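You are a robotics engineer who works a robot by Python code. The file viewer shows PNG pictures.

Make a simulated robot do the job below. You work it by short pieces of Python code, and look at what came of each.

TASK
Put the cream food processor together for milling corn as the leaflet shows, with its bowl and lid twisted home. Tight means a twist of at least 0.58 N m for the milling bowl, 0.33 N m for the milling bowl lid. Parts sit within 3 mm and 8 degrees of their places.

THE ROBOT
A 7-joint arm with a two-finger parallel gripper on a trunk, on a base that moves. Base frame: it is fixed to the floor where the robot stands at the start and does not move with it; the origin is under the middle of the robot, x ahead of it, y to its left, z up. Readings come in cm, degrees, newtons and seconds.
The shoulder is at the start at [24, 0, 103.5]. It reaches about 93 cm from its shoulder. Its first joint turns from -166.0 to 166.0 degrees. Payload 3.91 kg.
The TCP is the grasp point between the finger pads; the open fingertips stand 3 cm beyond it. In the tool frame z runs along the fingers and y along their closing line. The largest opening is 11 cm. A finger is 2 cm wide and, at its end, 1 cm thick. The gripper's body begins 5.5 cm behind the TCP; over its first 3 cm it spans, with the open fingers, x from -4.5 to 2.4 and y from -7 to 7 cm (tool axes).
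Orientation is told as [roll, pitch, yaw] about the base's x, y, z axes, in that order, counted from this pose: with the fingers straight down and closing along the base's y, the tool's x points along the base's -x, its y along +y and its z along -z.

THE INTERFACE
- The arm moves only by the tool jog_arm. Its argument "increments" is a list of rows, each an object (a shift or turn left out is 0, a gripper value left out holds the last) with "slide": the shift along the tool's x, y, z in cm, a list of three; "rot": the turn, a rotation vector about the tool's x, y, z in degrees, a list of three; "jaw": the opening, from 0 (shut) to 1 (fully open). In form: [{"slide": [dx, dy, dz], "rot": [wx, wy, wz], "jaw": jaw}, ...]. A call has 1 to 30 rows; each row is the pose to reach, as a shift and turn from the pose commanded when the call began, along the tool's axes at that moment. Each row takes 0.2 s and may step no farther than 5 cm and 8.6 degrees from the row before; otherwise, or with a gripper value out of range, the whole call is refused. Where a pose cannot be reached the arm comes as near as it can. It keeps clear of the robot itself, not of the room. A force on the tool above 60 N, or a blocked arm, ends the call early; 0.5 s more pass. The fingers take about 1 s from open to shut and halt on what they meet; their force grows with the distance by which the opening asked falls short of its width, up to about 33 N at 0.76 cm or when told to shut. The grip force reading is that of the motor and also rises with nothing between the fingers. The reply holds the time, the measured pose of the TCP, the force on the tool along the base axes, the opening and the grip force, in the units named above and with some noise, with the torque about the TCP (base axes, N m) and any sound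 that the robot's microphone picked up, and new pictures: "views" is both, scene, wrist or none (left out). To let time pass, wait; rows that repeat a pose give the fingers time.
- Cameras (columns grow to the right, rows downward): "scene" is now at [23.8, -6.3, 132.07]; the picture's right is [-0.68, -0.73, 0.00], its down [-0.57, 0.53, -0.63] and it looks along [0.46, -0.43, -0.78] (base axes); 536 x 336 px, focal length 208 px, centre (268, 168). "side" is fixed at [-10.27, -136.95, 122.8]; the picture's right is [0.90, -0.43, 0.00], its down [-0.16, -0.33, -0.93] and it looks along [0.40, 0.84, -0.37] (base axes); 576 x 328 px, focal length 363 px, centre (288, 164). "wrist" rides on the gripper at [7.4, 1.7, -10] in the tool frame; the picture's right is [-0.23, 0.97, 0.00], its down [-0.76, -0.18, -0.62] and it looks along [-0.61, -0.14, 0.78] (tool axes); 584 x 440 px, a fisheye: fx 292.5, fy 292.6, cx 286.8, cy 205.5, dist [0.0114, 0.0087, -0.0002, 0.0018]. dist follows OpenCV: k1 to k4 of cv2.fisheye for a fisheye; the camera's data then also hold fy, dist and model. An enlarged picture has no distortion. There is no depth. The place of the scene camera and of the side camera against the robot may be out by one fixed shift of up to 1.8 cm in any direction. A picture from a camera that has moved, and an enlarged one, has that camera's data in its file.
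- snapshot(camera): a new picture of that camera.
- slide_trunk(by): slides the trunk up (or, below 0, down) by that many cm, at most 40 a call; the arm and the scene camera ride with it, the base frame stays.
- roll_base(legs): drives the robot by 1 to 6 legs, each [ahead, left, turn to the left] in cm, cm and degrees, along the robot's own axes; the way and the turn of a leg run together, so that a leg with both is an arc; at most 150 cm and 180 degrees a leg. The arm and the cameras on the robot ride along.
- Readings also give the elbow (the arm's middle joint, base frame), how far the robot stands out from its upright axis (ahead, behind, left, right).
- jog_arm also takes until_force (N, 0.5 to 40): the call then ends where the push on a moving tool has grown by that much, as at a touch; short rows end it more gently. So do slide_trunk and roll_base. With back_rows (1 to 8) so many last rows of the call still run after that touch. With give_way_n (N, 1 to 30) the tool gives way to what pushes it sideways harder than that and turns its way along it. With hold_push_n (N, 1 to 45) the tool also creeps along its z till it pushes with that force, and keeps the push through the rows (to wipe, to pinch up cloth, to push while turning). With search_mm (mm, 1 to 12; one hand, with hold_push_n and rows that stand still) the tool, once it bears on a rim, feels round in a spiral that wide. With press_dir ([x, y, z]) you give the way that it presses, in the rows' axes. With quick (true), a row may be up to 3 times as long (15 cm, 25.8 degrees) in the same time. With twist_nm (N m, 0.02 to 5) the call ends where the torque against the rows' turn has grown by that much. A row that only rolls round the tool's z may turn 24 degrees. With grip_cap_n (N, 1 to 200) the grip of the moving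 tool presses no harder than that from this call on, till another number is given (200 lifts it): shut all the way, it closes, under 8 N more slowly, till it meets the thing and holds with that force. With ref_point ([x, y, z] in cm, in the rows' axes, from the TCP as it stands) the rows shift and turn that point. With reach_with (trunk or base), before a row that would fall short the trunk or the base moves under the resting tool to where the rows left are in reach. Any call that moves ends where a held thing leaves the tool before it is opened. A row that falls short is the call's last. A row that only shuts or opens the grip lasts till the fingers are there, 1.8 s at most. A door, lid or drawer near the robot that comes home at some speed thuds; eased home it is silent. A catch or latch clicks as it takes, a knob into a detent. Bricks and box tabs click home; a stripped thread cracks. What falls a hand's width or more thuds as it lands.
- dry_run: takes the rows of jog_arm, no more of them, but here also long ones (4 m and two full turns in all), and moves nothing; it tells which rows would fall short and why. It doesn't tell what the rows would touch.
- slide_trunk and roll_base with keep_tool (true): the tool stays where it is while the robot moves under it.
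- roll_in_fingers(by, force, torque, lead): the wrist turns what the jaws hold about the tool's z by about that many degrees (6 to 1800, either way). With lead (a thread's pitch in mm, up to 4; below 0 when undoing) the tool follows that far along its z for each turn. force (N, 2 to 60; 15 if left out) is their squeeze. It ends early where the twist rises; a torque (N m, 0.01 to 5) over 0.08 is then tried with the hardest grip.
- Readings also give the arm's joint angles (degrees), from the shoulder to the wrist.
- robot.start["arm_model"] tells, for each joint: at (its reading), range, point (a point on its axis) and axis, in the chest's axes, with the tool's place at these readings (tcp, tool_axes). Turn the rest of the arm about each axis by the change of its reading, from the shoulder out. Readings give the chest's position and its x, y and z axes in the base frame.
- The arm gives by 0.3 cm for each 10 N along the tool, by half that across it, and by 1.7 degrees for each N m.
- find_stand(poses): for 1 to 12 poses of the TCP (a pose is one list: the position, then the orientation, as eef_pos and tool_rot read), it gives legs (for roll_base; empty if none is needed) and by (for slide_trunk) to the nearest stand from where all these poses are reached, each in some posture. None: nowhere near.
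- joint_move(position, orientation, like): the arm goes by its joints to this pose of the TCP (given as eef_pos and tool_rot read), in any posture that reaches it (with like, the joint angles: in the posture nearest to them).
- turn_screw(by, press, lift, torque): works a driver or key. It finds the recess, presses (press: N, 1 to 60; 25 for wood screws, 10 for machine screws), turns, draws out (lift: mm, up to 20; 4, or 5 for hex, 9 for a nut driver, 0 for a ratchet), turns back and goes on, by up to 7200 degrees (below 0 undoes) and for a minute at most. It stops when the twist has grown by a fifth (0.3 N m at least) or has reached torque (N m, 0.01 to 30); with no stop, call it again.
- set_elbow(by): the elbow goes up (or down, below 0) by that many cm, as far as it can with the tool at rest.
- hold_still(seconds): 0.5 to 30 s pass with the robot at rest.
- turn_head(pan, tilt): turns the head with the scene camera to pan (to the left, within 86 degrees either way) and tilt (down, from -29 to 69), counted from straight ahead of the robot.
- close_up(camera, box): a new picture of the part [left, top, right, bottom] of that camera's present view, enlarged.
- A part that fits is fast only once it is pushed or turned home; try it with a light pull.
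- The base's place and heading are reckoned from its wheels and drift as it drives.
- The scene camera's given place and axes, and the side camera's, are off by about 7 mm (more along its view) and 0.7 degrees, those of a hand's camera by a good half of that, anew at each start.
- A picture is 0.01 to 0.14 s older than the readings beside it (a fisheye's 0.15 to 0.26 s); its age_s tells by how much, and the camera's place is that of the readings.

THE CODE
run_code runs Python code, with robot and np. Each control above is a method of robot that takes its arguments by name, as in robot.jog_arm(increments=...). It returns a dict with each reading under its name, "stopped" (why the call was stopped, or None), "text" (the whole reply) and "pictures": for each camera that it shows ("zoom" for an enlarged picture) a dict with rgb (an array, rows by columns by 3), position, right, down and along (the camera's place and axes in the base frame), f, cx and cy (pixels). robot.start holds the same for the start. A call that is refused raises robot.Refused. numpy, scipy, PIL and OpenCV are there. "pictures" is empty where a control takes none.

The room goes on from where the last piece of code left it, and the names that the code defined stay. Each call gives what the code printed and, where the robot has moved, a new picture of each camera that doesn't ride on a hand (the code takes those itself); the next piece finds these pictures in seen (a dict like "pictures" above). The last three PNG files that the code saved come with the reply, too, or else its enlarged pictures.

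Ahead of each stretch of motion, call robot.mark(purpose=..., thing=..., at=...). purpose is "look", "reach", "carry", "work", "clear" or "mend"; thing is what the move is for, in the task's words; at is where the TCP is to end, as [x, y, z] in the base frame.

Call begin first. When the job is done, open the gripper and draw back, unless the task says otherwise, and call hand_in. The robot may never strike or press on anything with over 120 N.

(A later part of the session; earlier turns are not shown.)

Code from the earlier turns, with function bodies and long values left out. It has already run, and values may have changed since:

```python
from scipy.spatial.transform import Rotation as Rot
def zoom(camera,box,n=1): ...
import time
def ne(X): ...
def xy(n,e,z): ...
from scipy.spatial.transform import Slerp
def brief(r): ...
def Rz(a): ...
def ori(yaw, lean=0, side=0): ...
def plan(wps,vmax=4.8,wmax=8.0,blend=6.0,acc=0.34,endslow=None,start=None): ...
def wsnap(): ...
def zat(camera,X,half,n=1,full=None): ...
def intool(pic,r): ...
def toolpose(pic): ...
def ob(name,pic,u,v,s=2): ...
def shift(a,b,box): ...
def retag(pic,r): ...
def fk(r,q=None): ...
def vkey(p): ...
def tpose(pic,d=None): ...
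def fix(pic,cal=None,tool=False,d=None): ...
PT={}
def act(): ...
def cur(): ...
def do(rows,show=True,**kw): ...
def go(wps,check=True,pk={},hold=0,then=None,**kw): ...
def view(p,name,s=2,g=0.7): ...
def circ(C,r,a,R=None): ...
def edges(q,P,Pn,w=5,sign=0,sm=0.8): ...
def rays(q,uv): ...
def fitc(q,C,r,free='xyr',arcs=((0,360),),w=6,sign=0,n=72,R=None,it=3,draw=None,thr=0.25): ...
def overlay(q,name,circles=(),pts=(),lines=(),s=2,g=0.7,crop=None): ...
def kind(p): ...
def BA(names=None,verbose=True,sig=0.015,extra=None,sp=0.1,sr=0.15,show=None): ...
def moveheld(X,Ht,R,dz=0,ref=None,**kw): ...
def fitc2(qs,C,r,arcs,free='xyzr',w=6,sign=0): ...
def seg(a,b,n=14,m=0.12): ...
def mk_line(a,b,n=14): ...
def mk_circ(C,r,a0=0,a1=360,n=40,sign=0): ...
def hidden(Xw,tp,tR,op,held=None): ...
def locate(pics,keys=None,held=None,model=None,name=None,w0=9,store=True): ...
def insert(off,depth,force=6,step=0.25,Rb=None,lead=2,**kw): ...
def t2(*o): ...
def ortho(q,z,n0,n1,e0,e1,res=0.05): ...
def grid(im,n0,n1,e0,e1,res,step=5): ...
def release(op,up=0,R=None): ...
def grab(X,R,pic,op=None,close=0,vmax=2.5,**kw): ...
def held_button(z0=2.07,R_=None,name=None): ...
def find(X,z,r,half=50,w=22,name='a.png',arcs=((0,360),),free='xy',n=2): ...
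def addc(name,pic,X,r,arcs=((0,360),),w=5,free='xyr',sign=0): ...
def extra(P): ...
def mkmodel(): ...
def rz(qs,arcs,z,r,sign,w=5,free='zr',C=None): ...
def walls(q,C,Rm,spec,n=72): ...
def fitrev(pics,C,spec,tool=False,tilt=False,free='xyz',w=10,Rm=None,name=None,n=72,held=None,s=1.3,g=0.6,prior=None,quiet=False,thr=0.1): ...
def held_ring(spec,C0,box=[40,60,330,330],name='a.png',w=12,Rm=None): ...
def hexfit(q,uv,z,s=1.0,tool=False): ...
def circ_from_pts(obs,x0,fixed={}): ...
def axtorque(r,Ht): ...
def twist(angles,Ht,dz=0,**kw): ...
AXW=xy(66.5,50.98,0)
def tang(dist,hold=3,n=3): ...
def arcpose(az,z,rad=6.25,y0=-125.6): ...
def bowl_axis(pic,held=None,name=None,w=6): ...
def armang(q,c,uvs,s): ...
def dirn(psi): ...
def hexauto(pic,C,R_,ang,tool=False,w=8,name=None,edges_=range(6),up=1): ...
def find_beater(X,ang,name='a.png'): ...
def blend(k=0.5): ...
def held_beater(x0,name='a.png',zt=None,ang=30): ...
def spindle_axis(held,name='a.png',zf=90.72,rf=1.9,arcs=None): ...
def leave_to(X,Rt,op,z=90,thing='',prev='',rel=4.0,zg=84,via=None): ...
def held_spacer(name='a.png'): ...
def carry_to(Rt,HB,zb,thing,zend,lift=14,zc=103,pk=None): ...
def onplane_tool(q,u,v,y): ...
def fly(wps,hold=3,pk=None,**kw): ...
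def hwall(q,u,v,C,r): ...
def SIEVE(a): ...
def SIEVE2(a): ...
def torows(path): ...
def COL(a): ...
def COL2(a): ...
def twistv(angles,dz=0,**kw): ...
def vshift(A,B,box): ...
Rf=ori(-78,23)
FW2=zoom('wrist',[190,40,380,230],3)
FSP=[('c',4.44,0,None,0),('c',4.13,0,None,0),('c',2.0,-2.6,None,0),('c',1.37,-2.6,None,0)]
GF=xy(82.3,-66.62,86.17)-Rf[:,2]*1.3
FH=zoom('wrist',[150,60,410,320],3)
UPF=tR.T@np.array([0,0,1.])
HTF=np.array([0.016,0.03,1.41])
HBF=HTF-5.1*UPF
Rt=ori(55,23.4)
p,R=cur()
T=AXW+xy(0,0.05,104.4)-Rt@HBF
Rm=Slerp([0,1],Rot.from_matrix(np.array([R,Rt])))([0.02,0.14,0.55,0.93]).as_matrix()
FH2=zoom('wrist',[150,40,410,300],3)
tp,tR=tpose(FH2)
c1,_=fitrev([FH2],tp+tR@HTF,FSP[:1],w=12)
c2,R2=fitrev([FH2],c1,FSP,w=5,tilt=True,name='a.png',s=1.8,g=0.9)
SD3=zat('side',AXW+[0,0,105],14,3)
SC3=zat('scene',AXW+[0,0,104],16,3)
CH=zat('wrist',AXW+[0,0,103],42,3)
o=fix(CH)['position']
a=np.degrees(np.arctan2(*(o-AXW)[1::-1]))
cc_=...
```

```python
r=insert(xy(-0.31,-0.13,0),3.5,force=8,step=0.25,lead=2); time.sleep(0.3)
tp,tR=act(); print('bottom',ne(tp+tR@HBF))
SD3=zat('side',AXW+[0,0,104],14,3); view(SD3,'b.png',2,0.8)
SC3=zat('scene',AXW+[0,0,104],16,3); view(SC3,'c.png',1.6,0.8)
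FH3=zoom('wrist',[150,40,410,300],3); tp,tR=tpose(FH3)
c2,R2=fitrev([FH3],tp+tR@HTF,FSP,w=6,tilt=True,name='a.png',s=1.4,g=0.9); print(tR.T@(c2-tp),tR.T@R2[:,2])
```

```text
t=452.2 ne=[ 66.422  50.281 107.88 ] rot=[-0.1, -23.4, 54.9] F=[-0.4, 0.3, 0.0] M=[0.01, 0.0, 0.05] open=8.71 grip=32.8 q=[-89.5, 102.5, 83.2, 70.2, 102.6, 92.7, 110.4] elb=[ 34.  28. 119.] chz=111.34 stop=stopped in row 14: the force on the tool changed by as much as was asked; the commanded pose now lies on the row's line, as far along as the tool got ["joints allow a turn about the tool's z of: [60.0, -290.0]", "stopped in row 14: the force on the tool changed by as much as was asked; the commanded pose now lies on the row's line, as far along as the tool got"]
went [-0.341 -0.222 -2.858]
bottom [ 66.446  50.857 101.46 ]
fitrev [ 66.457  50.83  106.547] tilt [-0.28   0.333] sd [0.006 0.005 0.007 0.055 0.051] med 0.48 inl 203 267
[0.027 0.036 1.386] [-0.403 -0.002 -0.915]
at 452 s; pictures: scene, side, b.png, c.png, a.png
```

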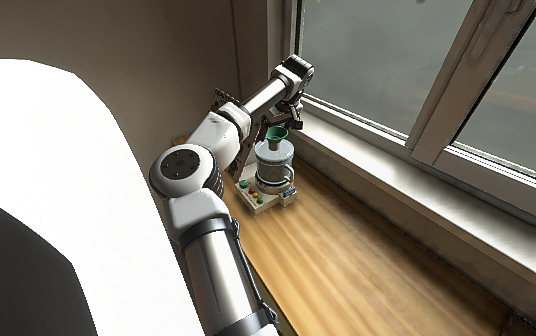

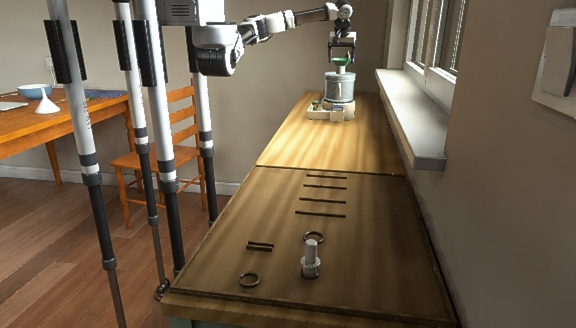

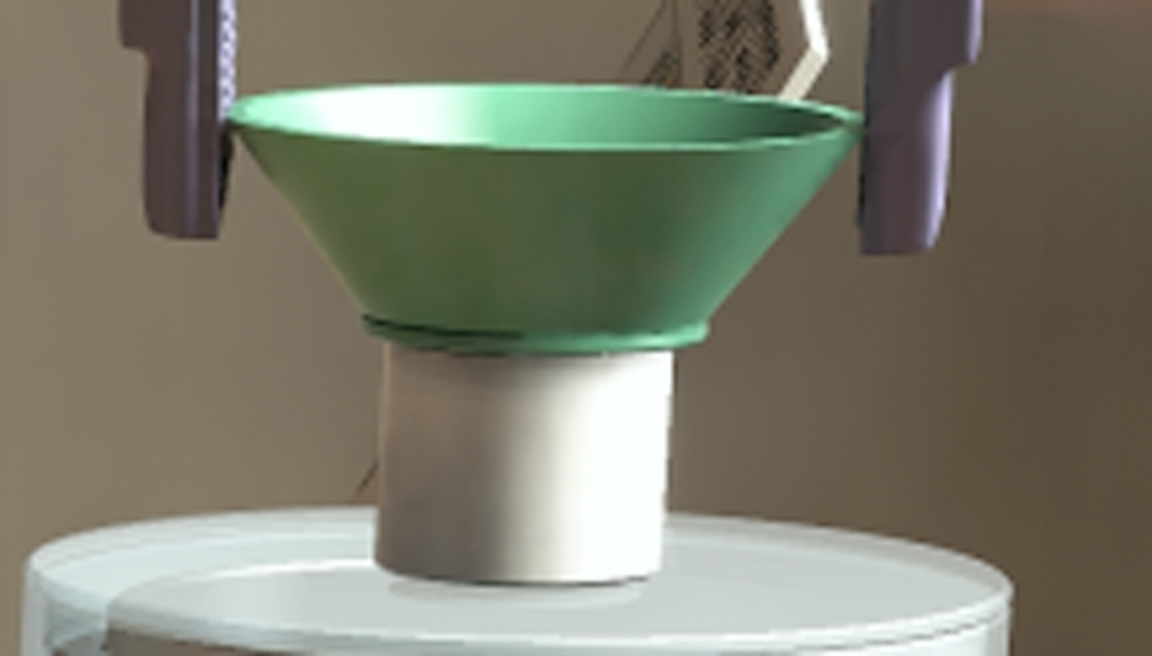

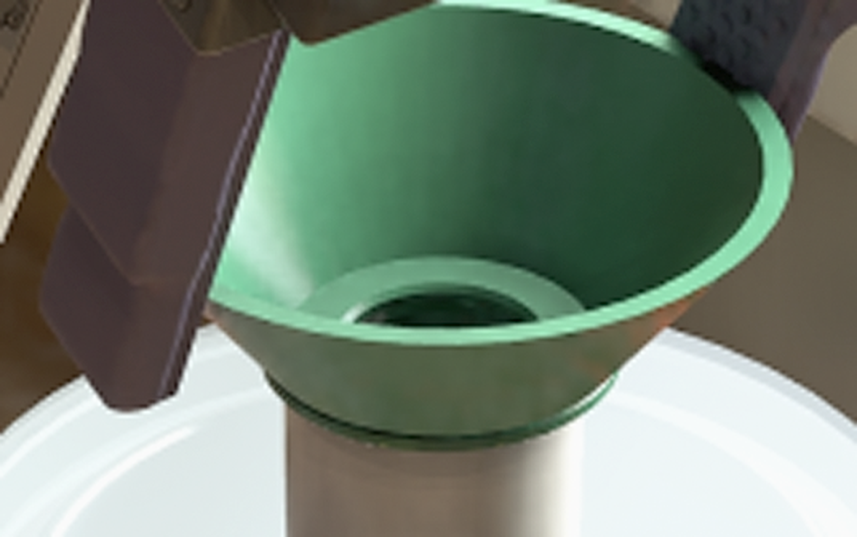

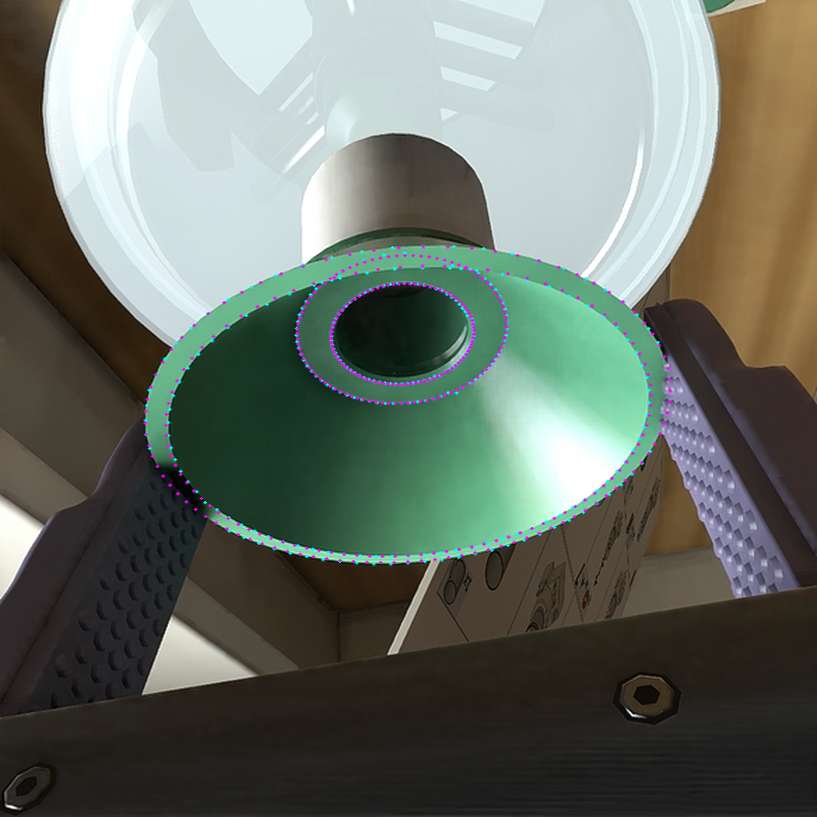

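```python
PS=zoom('side',[281,236,341,281],3); view(PS,'c.png',1.6,0.8)
PU=PT['push']; Rp=ori(-10,12); UPp=dirn(25)
GP=np.array([PU[0],PU[1],88.4])-UPp*0.42; Hv=GP-Rp[:,2]*5
p,R=cur()
robot.mark(purpose='clear',thing='funnel',at=[p[0],p[1],113]); release(10.0)
blend(); p,R=cur()
robot.mark(purpose='reach',thing='pusher',at=list(GP))
Rm=Slerp([0,1],Rot.from_matrix(np.array([R,Rp])))([0.1,0.5]).as_matrix()
r=fly([(p-R[:,2]*6,R,10),(xy(64.5,30,111),Rm[0],8),(xy(64.5,-7,105),Rm[1],3.2),(Hv+xy(-1,6,4),Rp,3.2),(Hv,Rp,3.2)])
PW2=zat('wrist',PU-[0,0,3],62,3); view(PW2,'a.png',1.6,0.9)
view(zat('scene',AXW+[0,0,102],22,3),'b.png',1.8,0.8)
```

```text
blend [0.08 0.02 0.07]
t=458.9 ne=[ 65.484 -65.678  93.22 ] rot=[0.1, -12.1, -9.9] F=[-0.8, -0.3, 0.5] M=[-0.03, -0.06, -0.02] open=3.22 grip=0.1 q=[38.7, 96.6, 101.0, 49.1, 88.9, 90.7, 68.1] elb=[ 56. -32. 115.] chz=111.44 stop=None ['mean force: [0.09, -0.83, -0.01]', "joints allow a turn about the tool's z of: [100.0, -240.0]"]
at 459 s; pictures: scene, side, c.png, a.png, b.png
```

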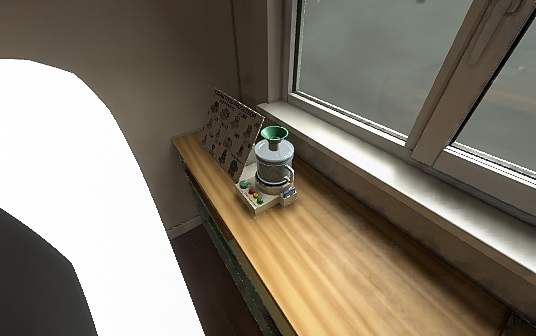

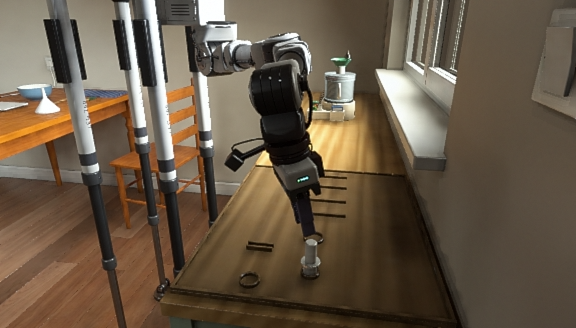

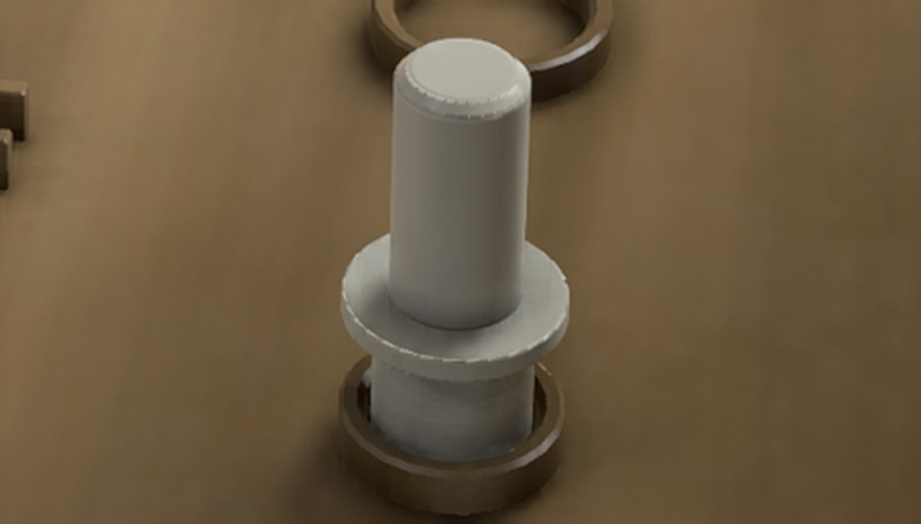

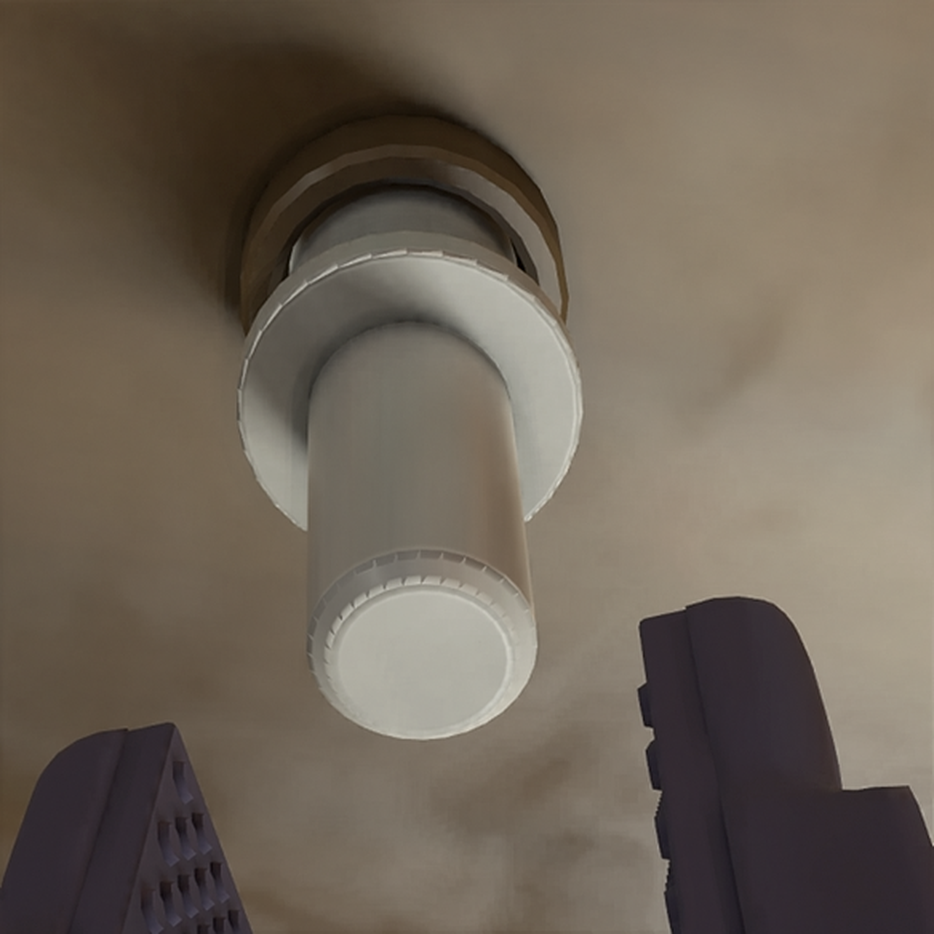

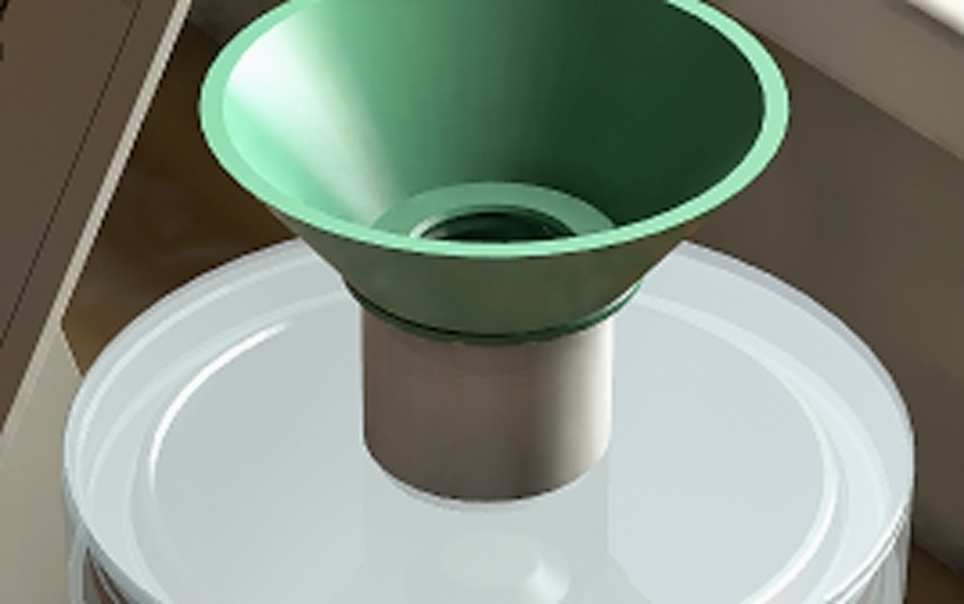

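```python
fl_=circ_from_pts([(PW2,1.6,[(237,405),(255,480),(300,525),(582,400),(565,475),(530,518),(410,251),(300,281),(520,290)]),(PS,1.6,[(341,295),(570,298),(455,364),(380,346),(535,346)])],[*PU[:2],83.7,1.75])
tp_=circ_from_pts([(PW2,1.6,[(307,650),(537,645),(420,549),(340,578),(500,575)]),(PS,1.6,[(393,82),(531,85),(462,120),(420,110),(505,110)])],[*PU[:2],87.25,1.0])
X,e=t2((PW2,422,660,1.6),(PS,462,69,1.6)); print('top',ne(X),e)
q=fix(PS); print([round(hwall(q,455/1.6,v/1.6,fl_,r_),2) for v,r_ in ((364,fl_[3]),(381,fl_[3]))],'plug r',fl_[3]*(533-371)/(570-341)*1.015)
```

```text
[ 66.984 -65.463  83.719] 1.679 rms 0.02
[ 66.979 -65.437  87.432] 1.002 rms 0.022
top [ 66.982 -65.437  87.586] [0.03, 0.03]
[np.float64(83.73), np.float64(83.43)] plug r 1.2056554908636863
at 459 s; pictures: none, as the robot has not moved
```

```python
PSP=[('o',1.68,2.8,2.55,0),('o',1.0,6.5,None,0),('c',0.8,6.67,None,0)]
blend()
GP=xy(66.98,-65.45,88.45)-UPp*0.42
r=grab(GP,Rp,PW2,op=3.0,vmax=2.0)
PH=zoom('wrist',[205,70,365,230],3); tp,tR=tpose(PH); o=fix(PH)['position']; a=np.degrees(np.arctan2(*(o-PU)[1::-1]))
def PSPa(a): return [('o',1.68,2.8,2.55,0,((a-115,a+115),)),('o',1.0,6.5,None,0,((a+110,a+250),)),('c',1.0,6.5,None,0,((a-60,a+60),))]
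c1,_=fitrev([PH],xy(66.98,-65.45,80.9),PSPa(a),w=14,free='xy',name='a.png',s=1.6,g=0.9)
c2,R2=fitrev([PH],c1,PSPa(a),w=4)
print(tR.T@(c1-tp),tR.T@(c2-tp))
```

```text
blend [-0.09 -0.08 -0.01]
t=460.8 ne=[ 66.627 -65.707  88.37 ] rot=[0.2, -12.1, -9.9] F=[-0.1, -0.9, -0.4] M=[-0.02, 0.01, 0.01] open=1.87 grip=32.9 q=[38.9, 92.7, 102.6, 47.0, 90.5, 87.0, 69.2] elb=[ 56. -32. 112.] chz=111.44 stop=None ["joints allow a turn about the tool's z of: [100.0, -240.0]"]
fitrev [ 67.026 -65.366  80.9  ] tilt [0. 0.] sd [0.004 0.004] med 0.72 inl 31 51
fitrev [ 66.943 -65.387  81.059] tilt [0. 0.] sd [0.008 0.005 0.012] med 0.54 inl 40 61
[1.052 0.006 7.519] [1.101 0.023 7.346]
at 461 s; pictures: scene, side, a.png
```

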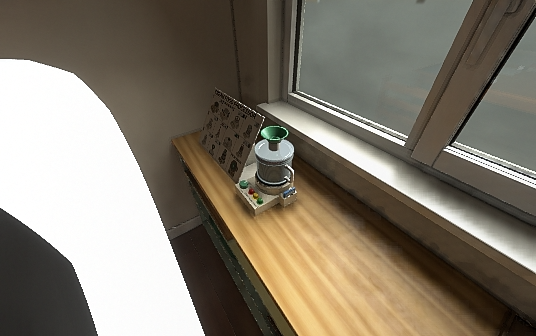

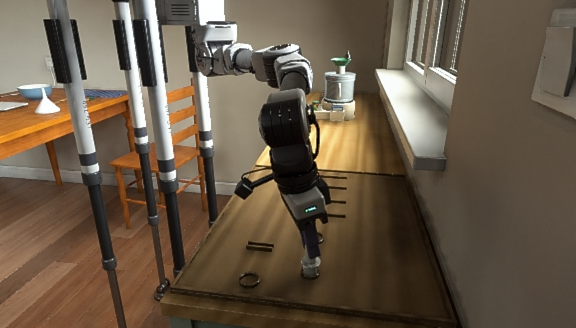

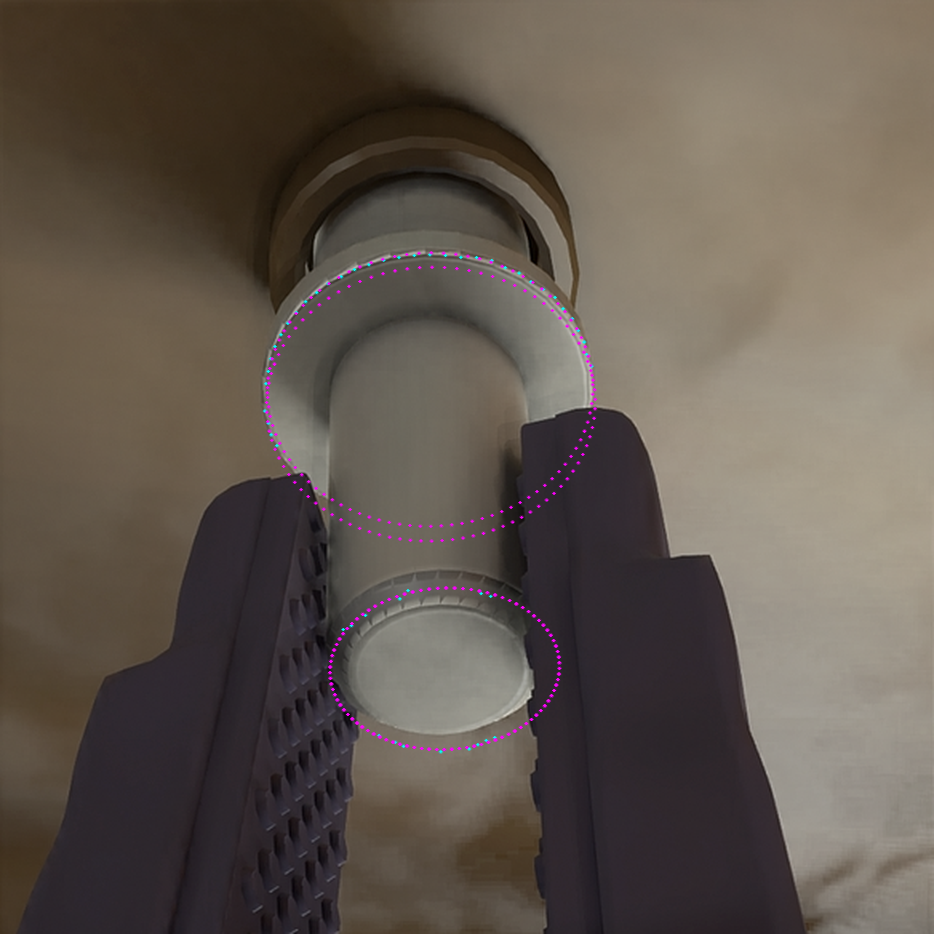

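```python
c1,_=fitrev([PH],c1+dirn(200)*0.18,PSPa(a),w=5,free='xy',name='c.png',s=1.4,g=0.9)
c2,R2=fitrev([PH],c1,PSPa(a),w=3)
HBP=tR.T@((c1+c2)/2-tp); UPP=tR.T@np.array([0,0,1.]); print(HBP,UPP)
assert np.linalg.norm(c1-c2)<0.35
Rt=ori(55,12.1)
robot.mark(purpose='carry',thing='pusher',at=list(AXW+[0,0,101.45]-Rt@HBP))
blend(); p,R=cur(); T=AXW+xy(0,0.0,105.1)-Rt@HBP; print(ne(T))
Rm=Slerp([0,1],Rot.from_matrix(np.array([R,Rt])))([0.5,0.95]).as_matrix()
r=fly([(p+[0,0,8],R,None),(xy(64.5,-7,110),Rm[0],None),(T+xy(-0.6,-13,3.2),Rm[1],None),(T+[0,0,3.2],Rt,None),(T,Rt,None)],pk=dict(blend=4,acc=0.45,endslow=0.3))
PH2=zoom('wrist',[205,60,365,220],3); view(PH2,'a.png',1.8,1.0)
SC3=zat('scene',AXW+[0,0,106],16,3); view(SC3,'b.png',1.8,0.8)
SD3=zat('side',AXW+[0,0,107],14,3); view(SD3,'c.png',2,0.8)
```

```text
fitrev [ 66.816 -65.439  80.9  ] tilt [0. 0.] sd [0.004 0.003] med 0.67 inl 45 70
fitrev [ 66.786 -65.44   80.94 ] tilt [0. 0.] sd [0.006 0.004 0.009] med 0.52 inl 49 70
[1.278 0.035 7.45 ] [-0.209  0.003 -0.978]
blend [-0.2  -0.02 -0.07]
[ 66.535  50.668 112.653]
t=467.1 ne=[ 66.932  50.809 112.53 ] rot=[0.0, -12.1, 54.5] F=[0.2, -0.1, -0.1] M=[0.0, -0.02, 0.0] open=1.87 grip=32.9 q=[-81.9, 106.9, 83.4, 50.6, 91.4, 99.4, 121.8] elb=[ 38.  27. 122.] chz=111.39 stop=None ['mean force: [0.03, 0.25, -0.25]', "joints allow a turn about the tool's z of: [50.0, -290.0]"]
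at 467 s; pictures: scene, side, a.png, b.png, c.png
```

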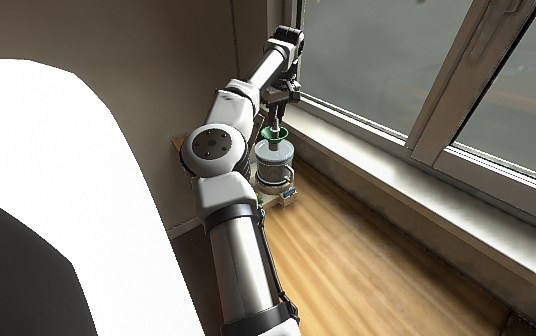

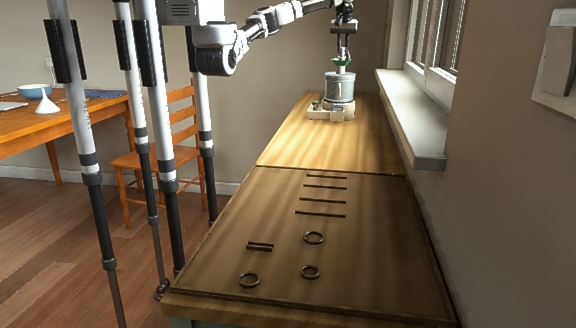

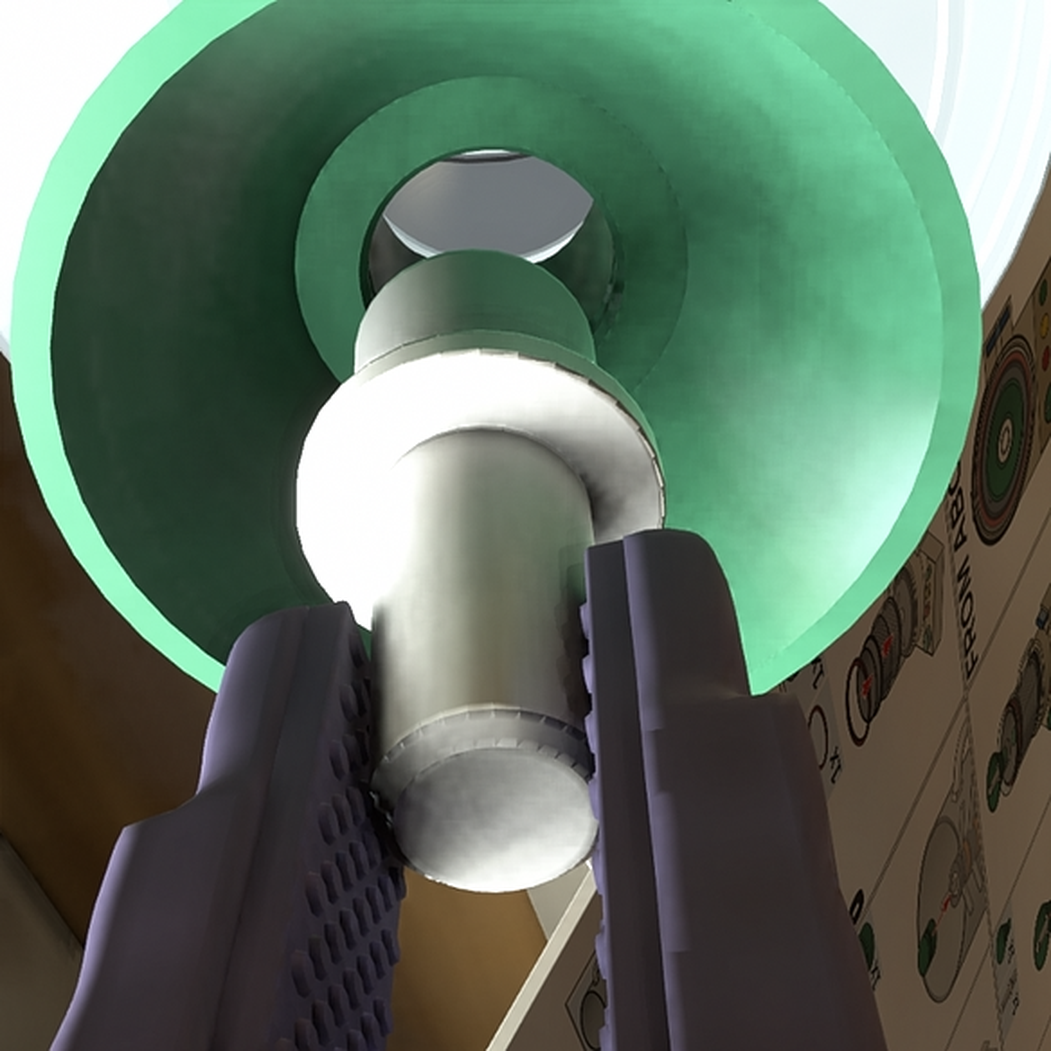

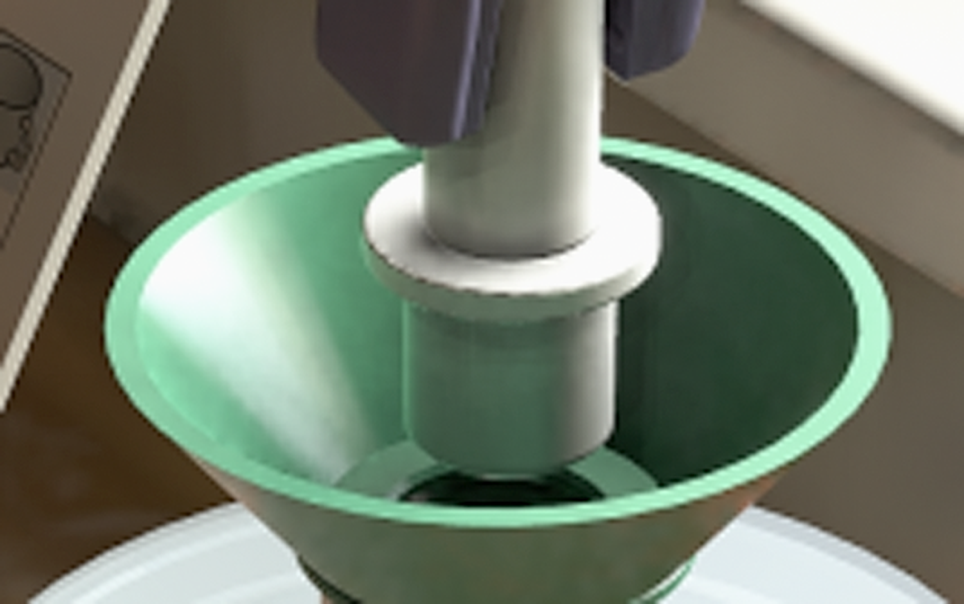

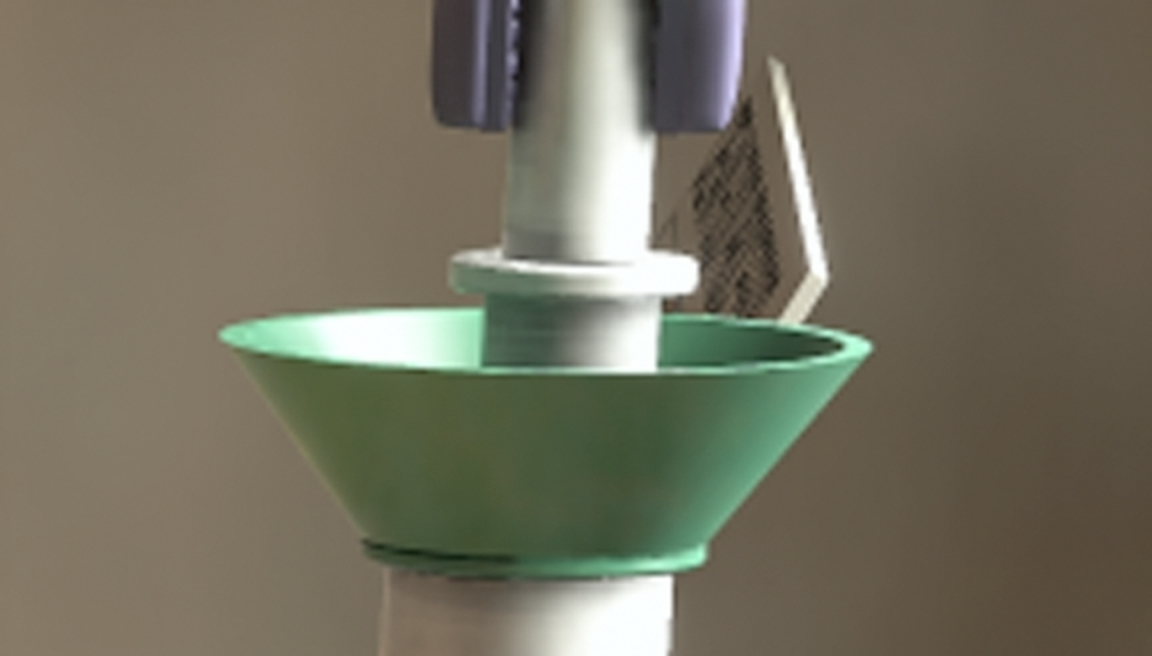

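```python
PH3=zoom('wrist',[190,30,380,220],3); tp,tR=tpose(PH3); o=fix(PH3)['position']; a=np.degrees(np.arctan2(*(o-AXW)[1::-1]))
cf_,_=fitrev([PH3],AXW+xy(0.1,0,106.5),[('c',4.44,0,None,0,((a-130,a+130),))],w=16)
cf2,_=fitrev([PH3],cf_,[('c',4.44,0,None,0,((a-130,a+130),)),('c',2.0,-2.6,None,0,((a-100,a+100),))],w=4,name='a.png',s=1.6,g=1.0)
cp_,_=fitrev([PH3],tp+tR@HBP,PSPa(a)+[('c',1.21,0.05,None,0,((a-70,a+70),))],w=5,free='xy',name='b.png',s=1.6,g=1.0); print('pred',ne(tp+tR@HBP))
```

```text
fitrev [ 66.503  50.96  106.666] tilt [0. 0.] sd [0.003 0.003 0.007] med 0.24 inl 51 51
fitrev [ 66.502  50.956 106.666] tilt [0. 0.] sd [0.003 0.003 0.007] med 0.44 inl 61 91
fitrev [ 66.785  51.181 104.863] tilt [0. 0.] sd [0.003 0.003] med 0.63 inl 55 91
pred [ 66.782  51.209 104.863]
at 467 s; pictures: a.png, b.png
```

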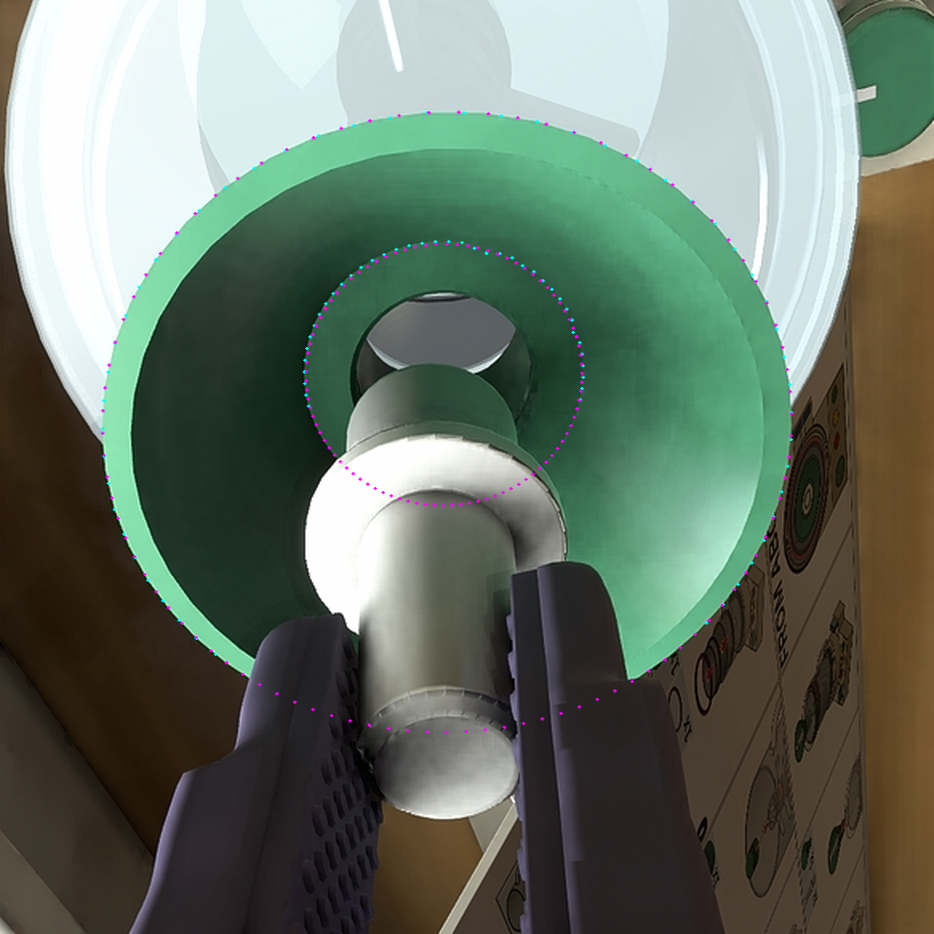

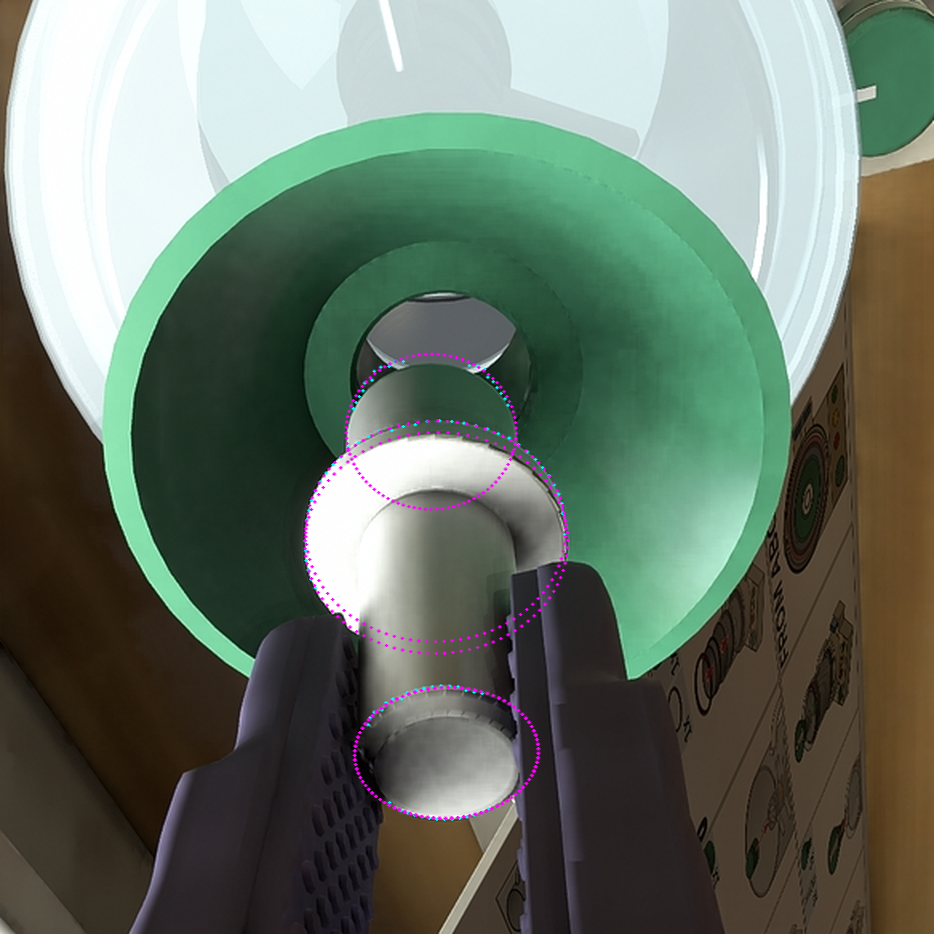

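```python
r=insert(xy(-0.31,-0.22,0),3.9,force=7,step=0.28,lead=2); time.sleep(0.3)
tp,tR=act(); print('bottom',ne(tp+tR@HBP))
PH4=zoom('wrist',[190,50,380,240],3); view(PH4,'a.png',1.6,1.0)
SC3=zat('scene',AXW+[0,0,105],16,3); view(SC3,'b.png',1.8,0.8)
SD3=zat('side',AXW+[0,0,106],14,3); view(SD3,'c.png',1.6,0.8)
```

```text
t=470.6 ne=[ 66.56   50.537 109.13 ] rot=[0.0, -12.1, 54.5] F=[0.6, 0.2, -0.6] M=[0.01, 0.02, -0.02] open=1.87 grip=33.3 q=[-84.6, 104.3, 84.2, 56.4, 91.9, 97.0, 118.8] elb=[ 37.  28. 121.] chz=111.39 stop=stopped in row 14: the force on the tool changed by as much as was asked; the commanded pose now lies on the row's line, as far along as the tool got ["joints allow a turn about the tool's z of: [50.0, -290.0]", "stopped in row 14: the force on the tool changed by as much as was asked; the commanded pose now lies on the row's line, as far along as the tool got"]
went [-0.26  -0.297 -3.436]
bottom [ 66.602  50.837 101.474]
at 471 s; pictures: scene, side, a.png, b.png, c.png
```

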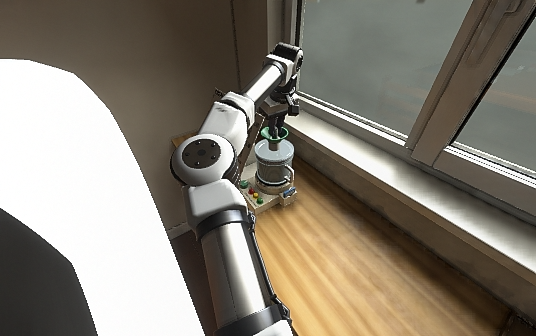

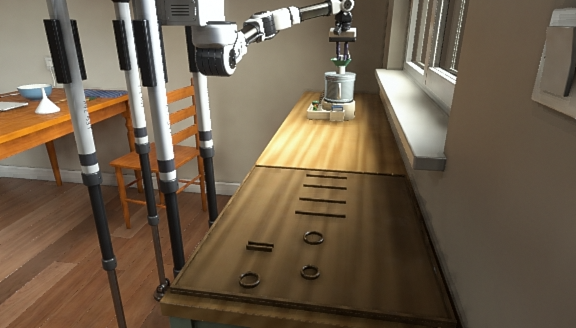

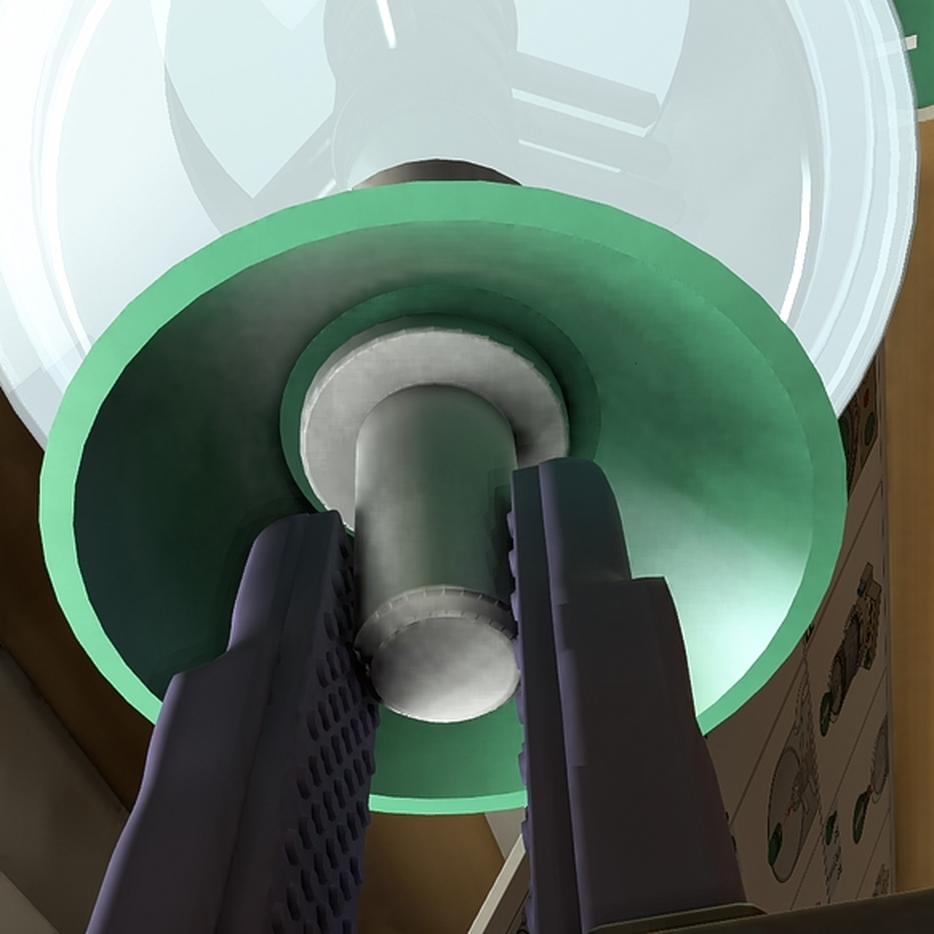

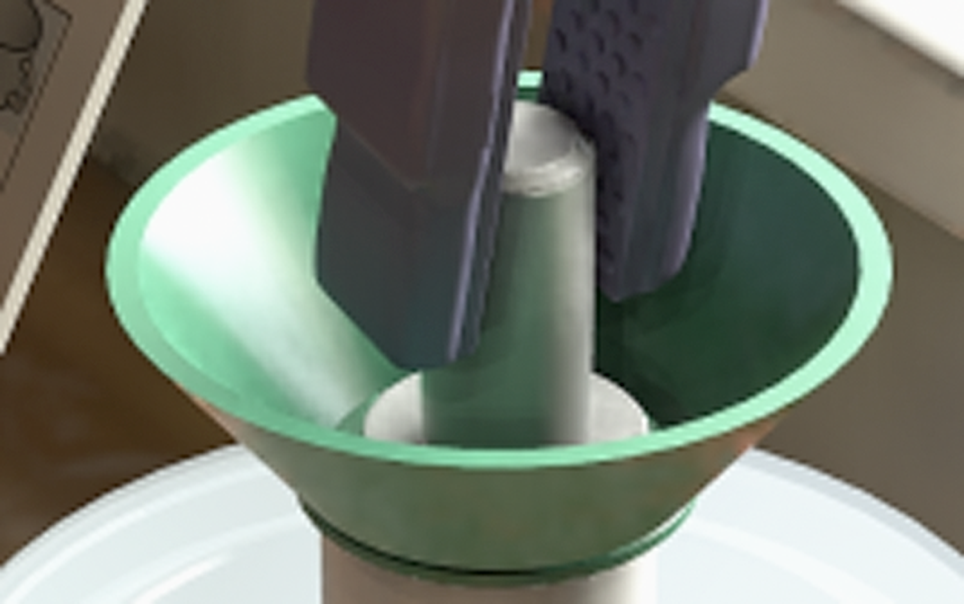

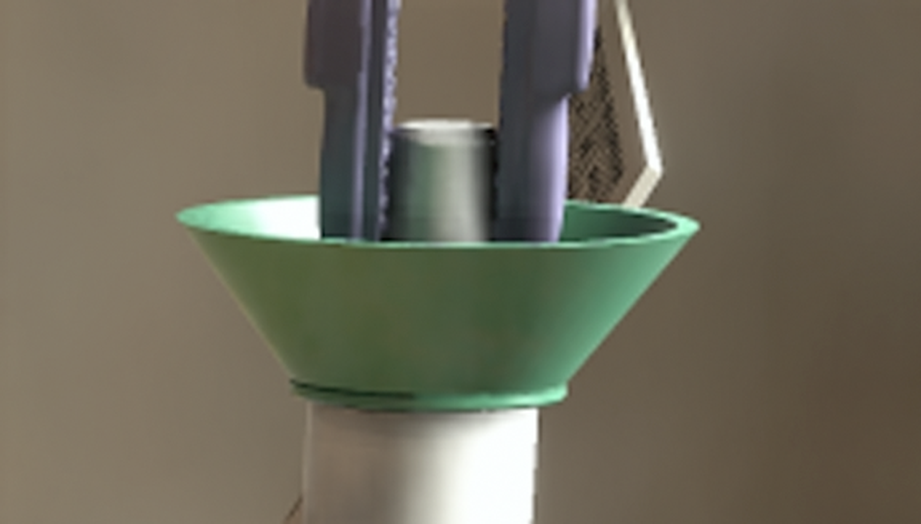

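```python
p,R=cur(); End=xy(63,20,111)
robot.mark(purpose='clear',thing='pusher',at=list(End)); release(3.0)
blend(); p,R=cur()
r=fly([(p-R[:,2]*5.5,R,3.0),(xy(65,38,114),R,6),(End,R,8)],hold=0,pk=dict(vmax=4.0,blend=3,acc=0.34,endslow=0.3)); time.sleep(0.5)
F1_=zat('side',AXW+[0,0,95],44,3); view(F1_,'a.png',2,0.8)
F2_=zat('scene',AXW+[0,0,95],62,3); view(F2_,'b.png',2,0.8)
view(wsnap(),'c.png',1.6,0.8)
```

```text
blend [ 0.09 -0.01  0.4 ]
t=473.9 ne=[ 62.981  20.014 111.07 ] rot=[0.0, -12.0, 55.0] F=[-0.5, 0.5, -1.0] M=[0.0, -0.01, 0.03] open=8.04 grip=0.0 q=[-97.6, 110.3, 71.0, 115.4, 74.7, 101.7, 69.1] elb=[ 29.  27. 125.] chz=111.4 stop=None ["joints allow a turn about the tool's z of: [100.0, -20.0]"]
at 474 s; pictures: scene, side, a.png, b.png, c.png
```

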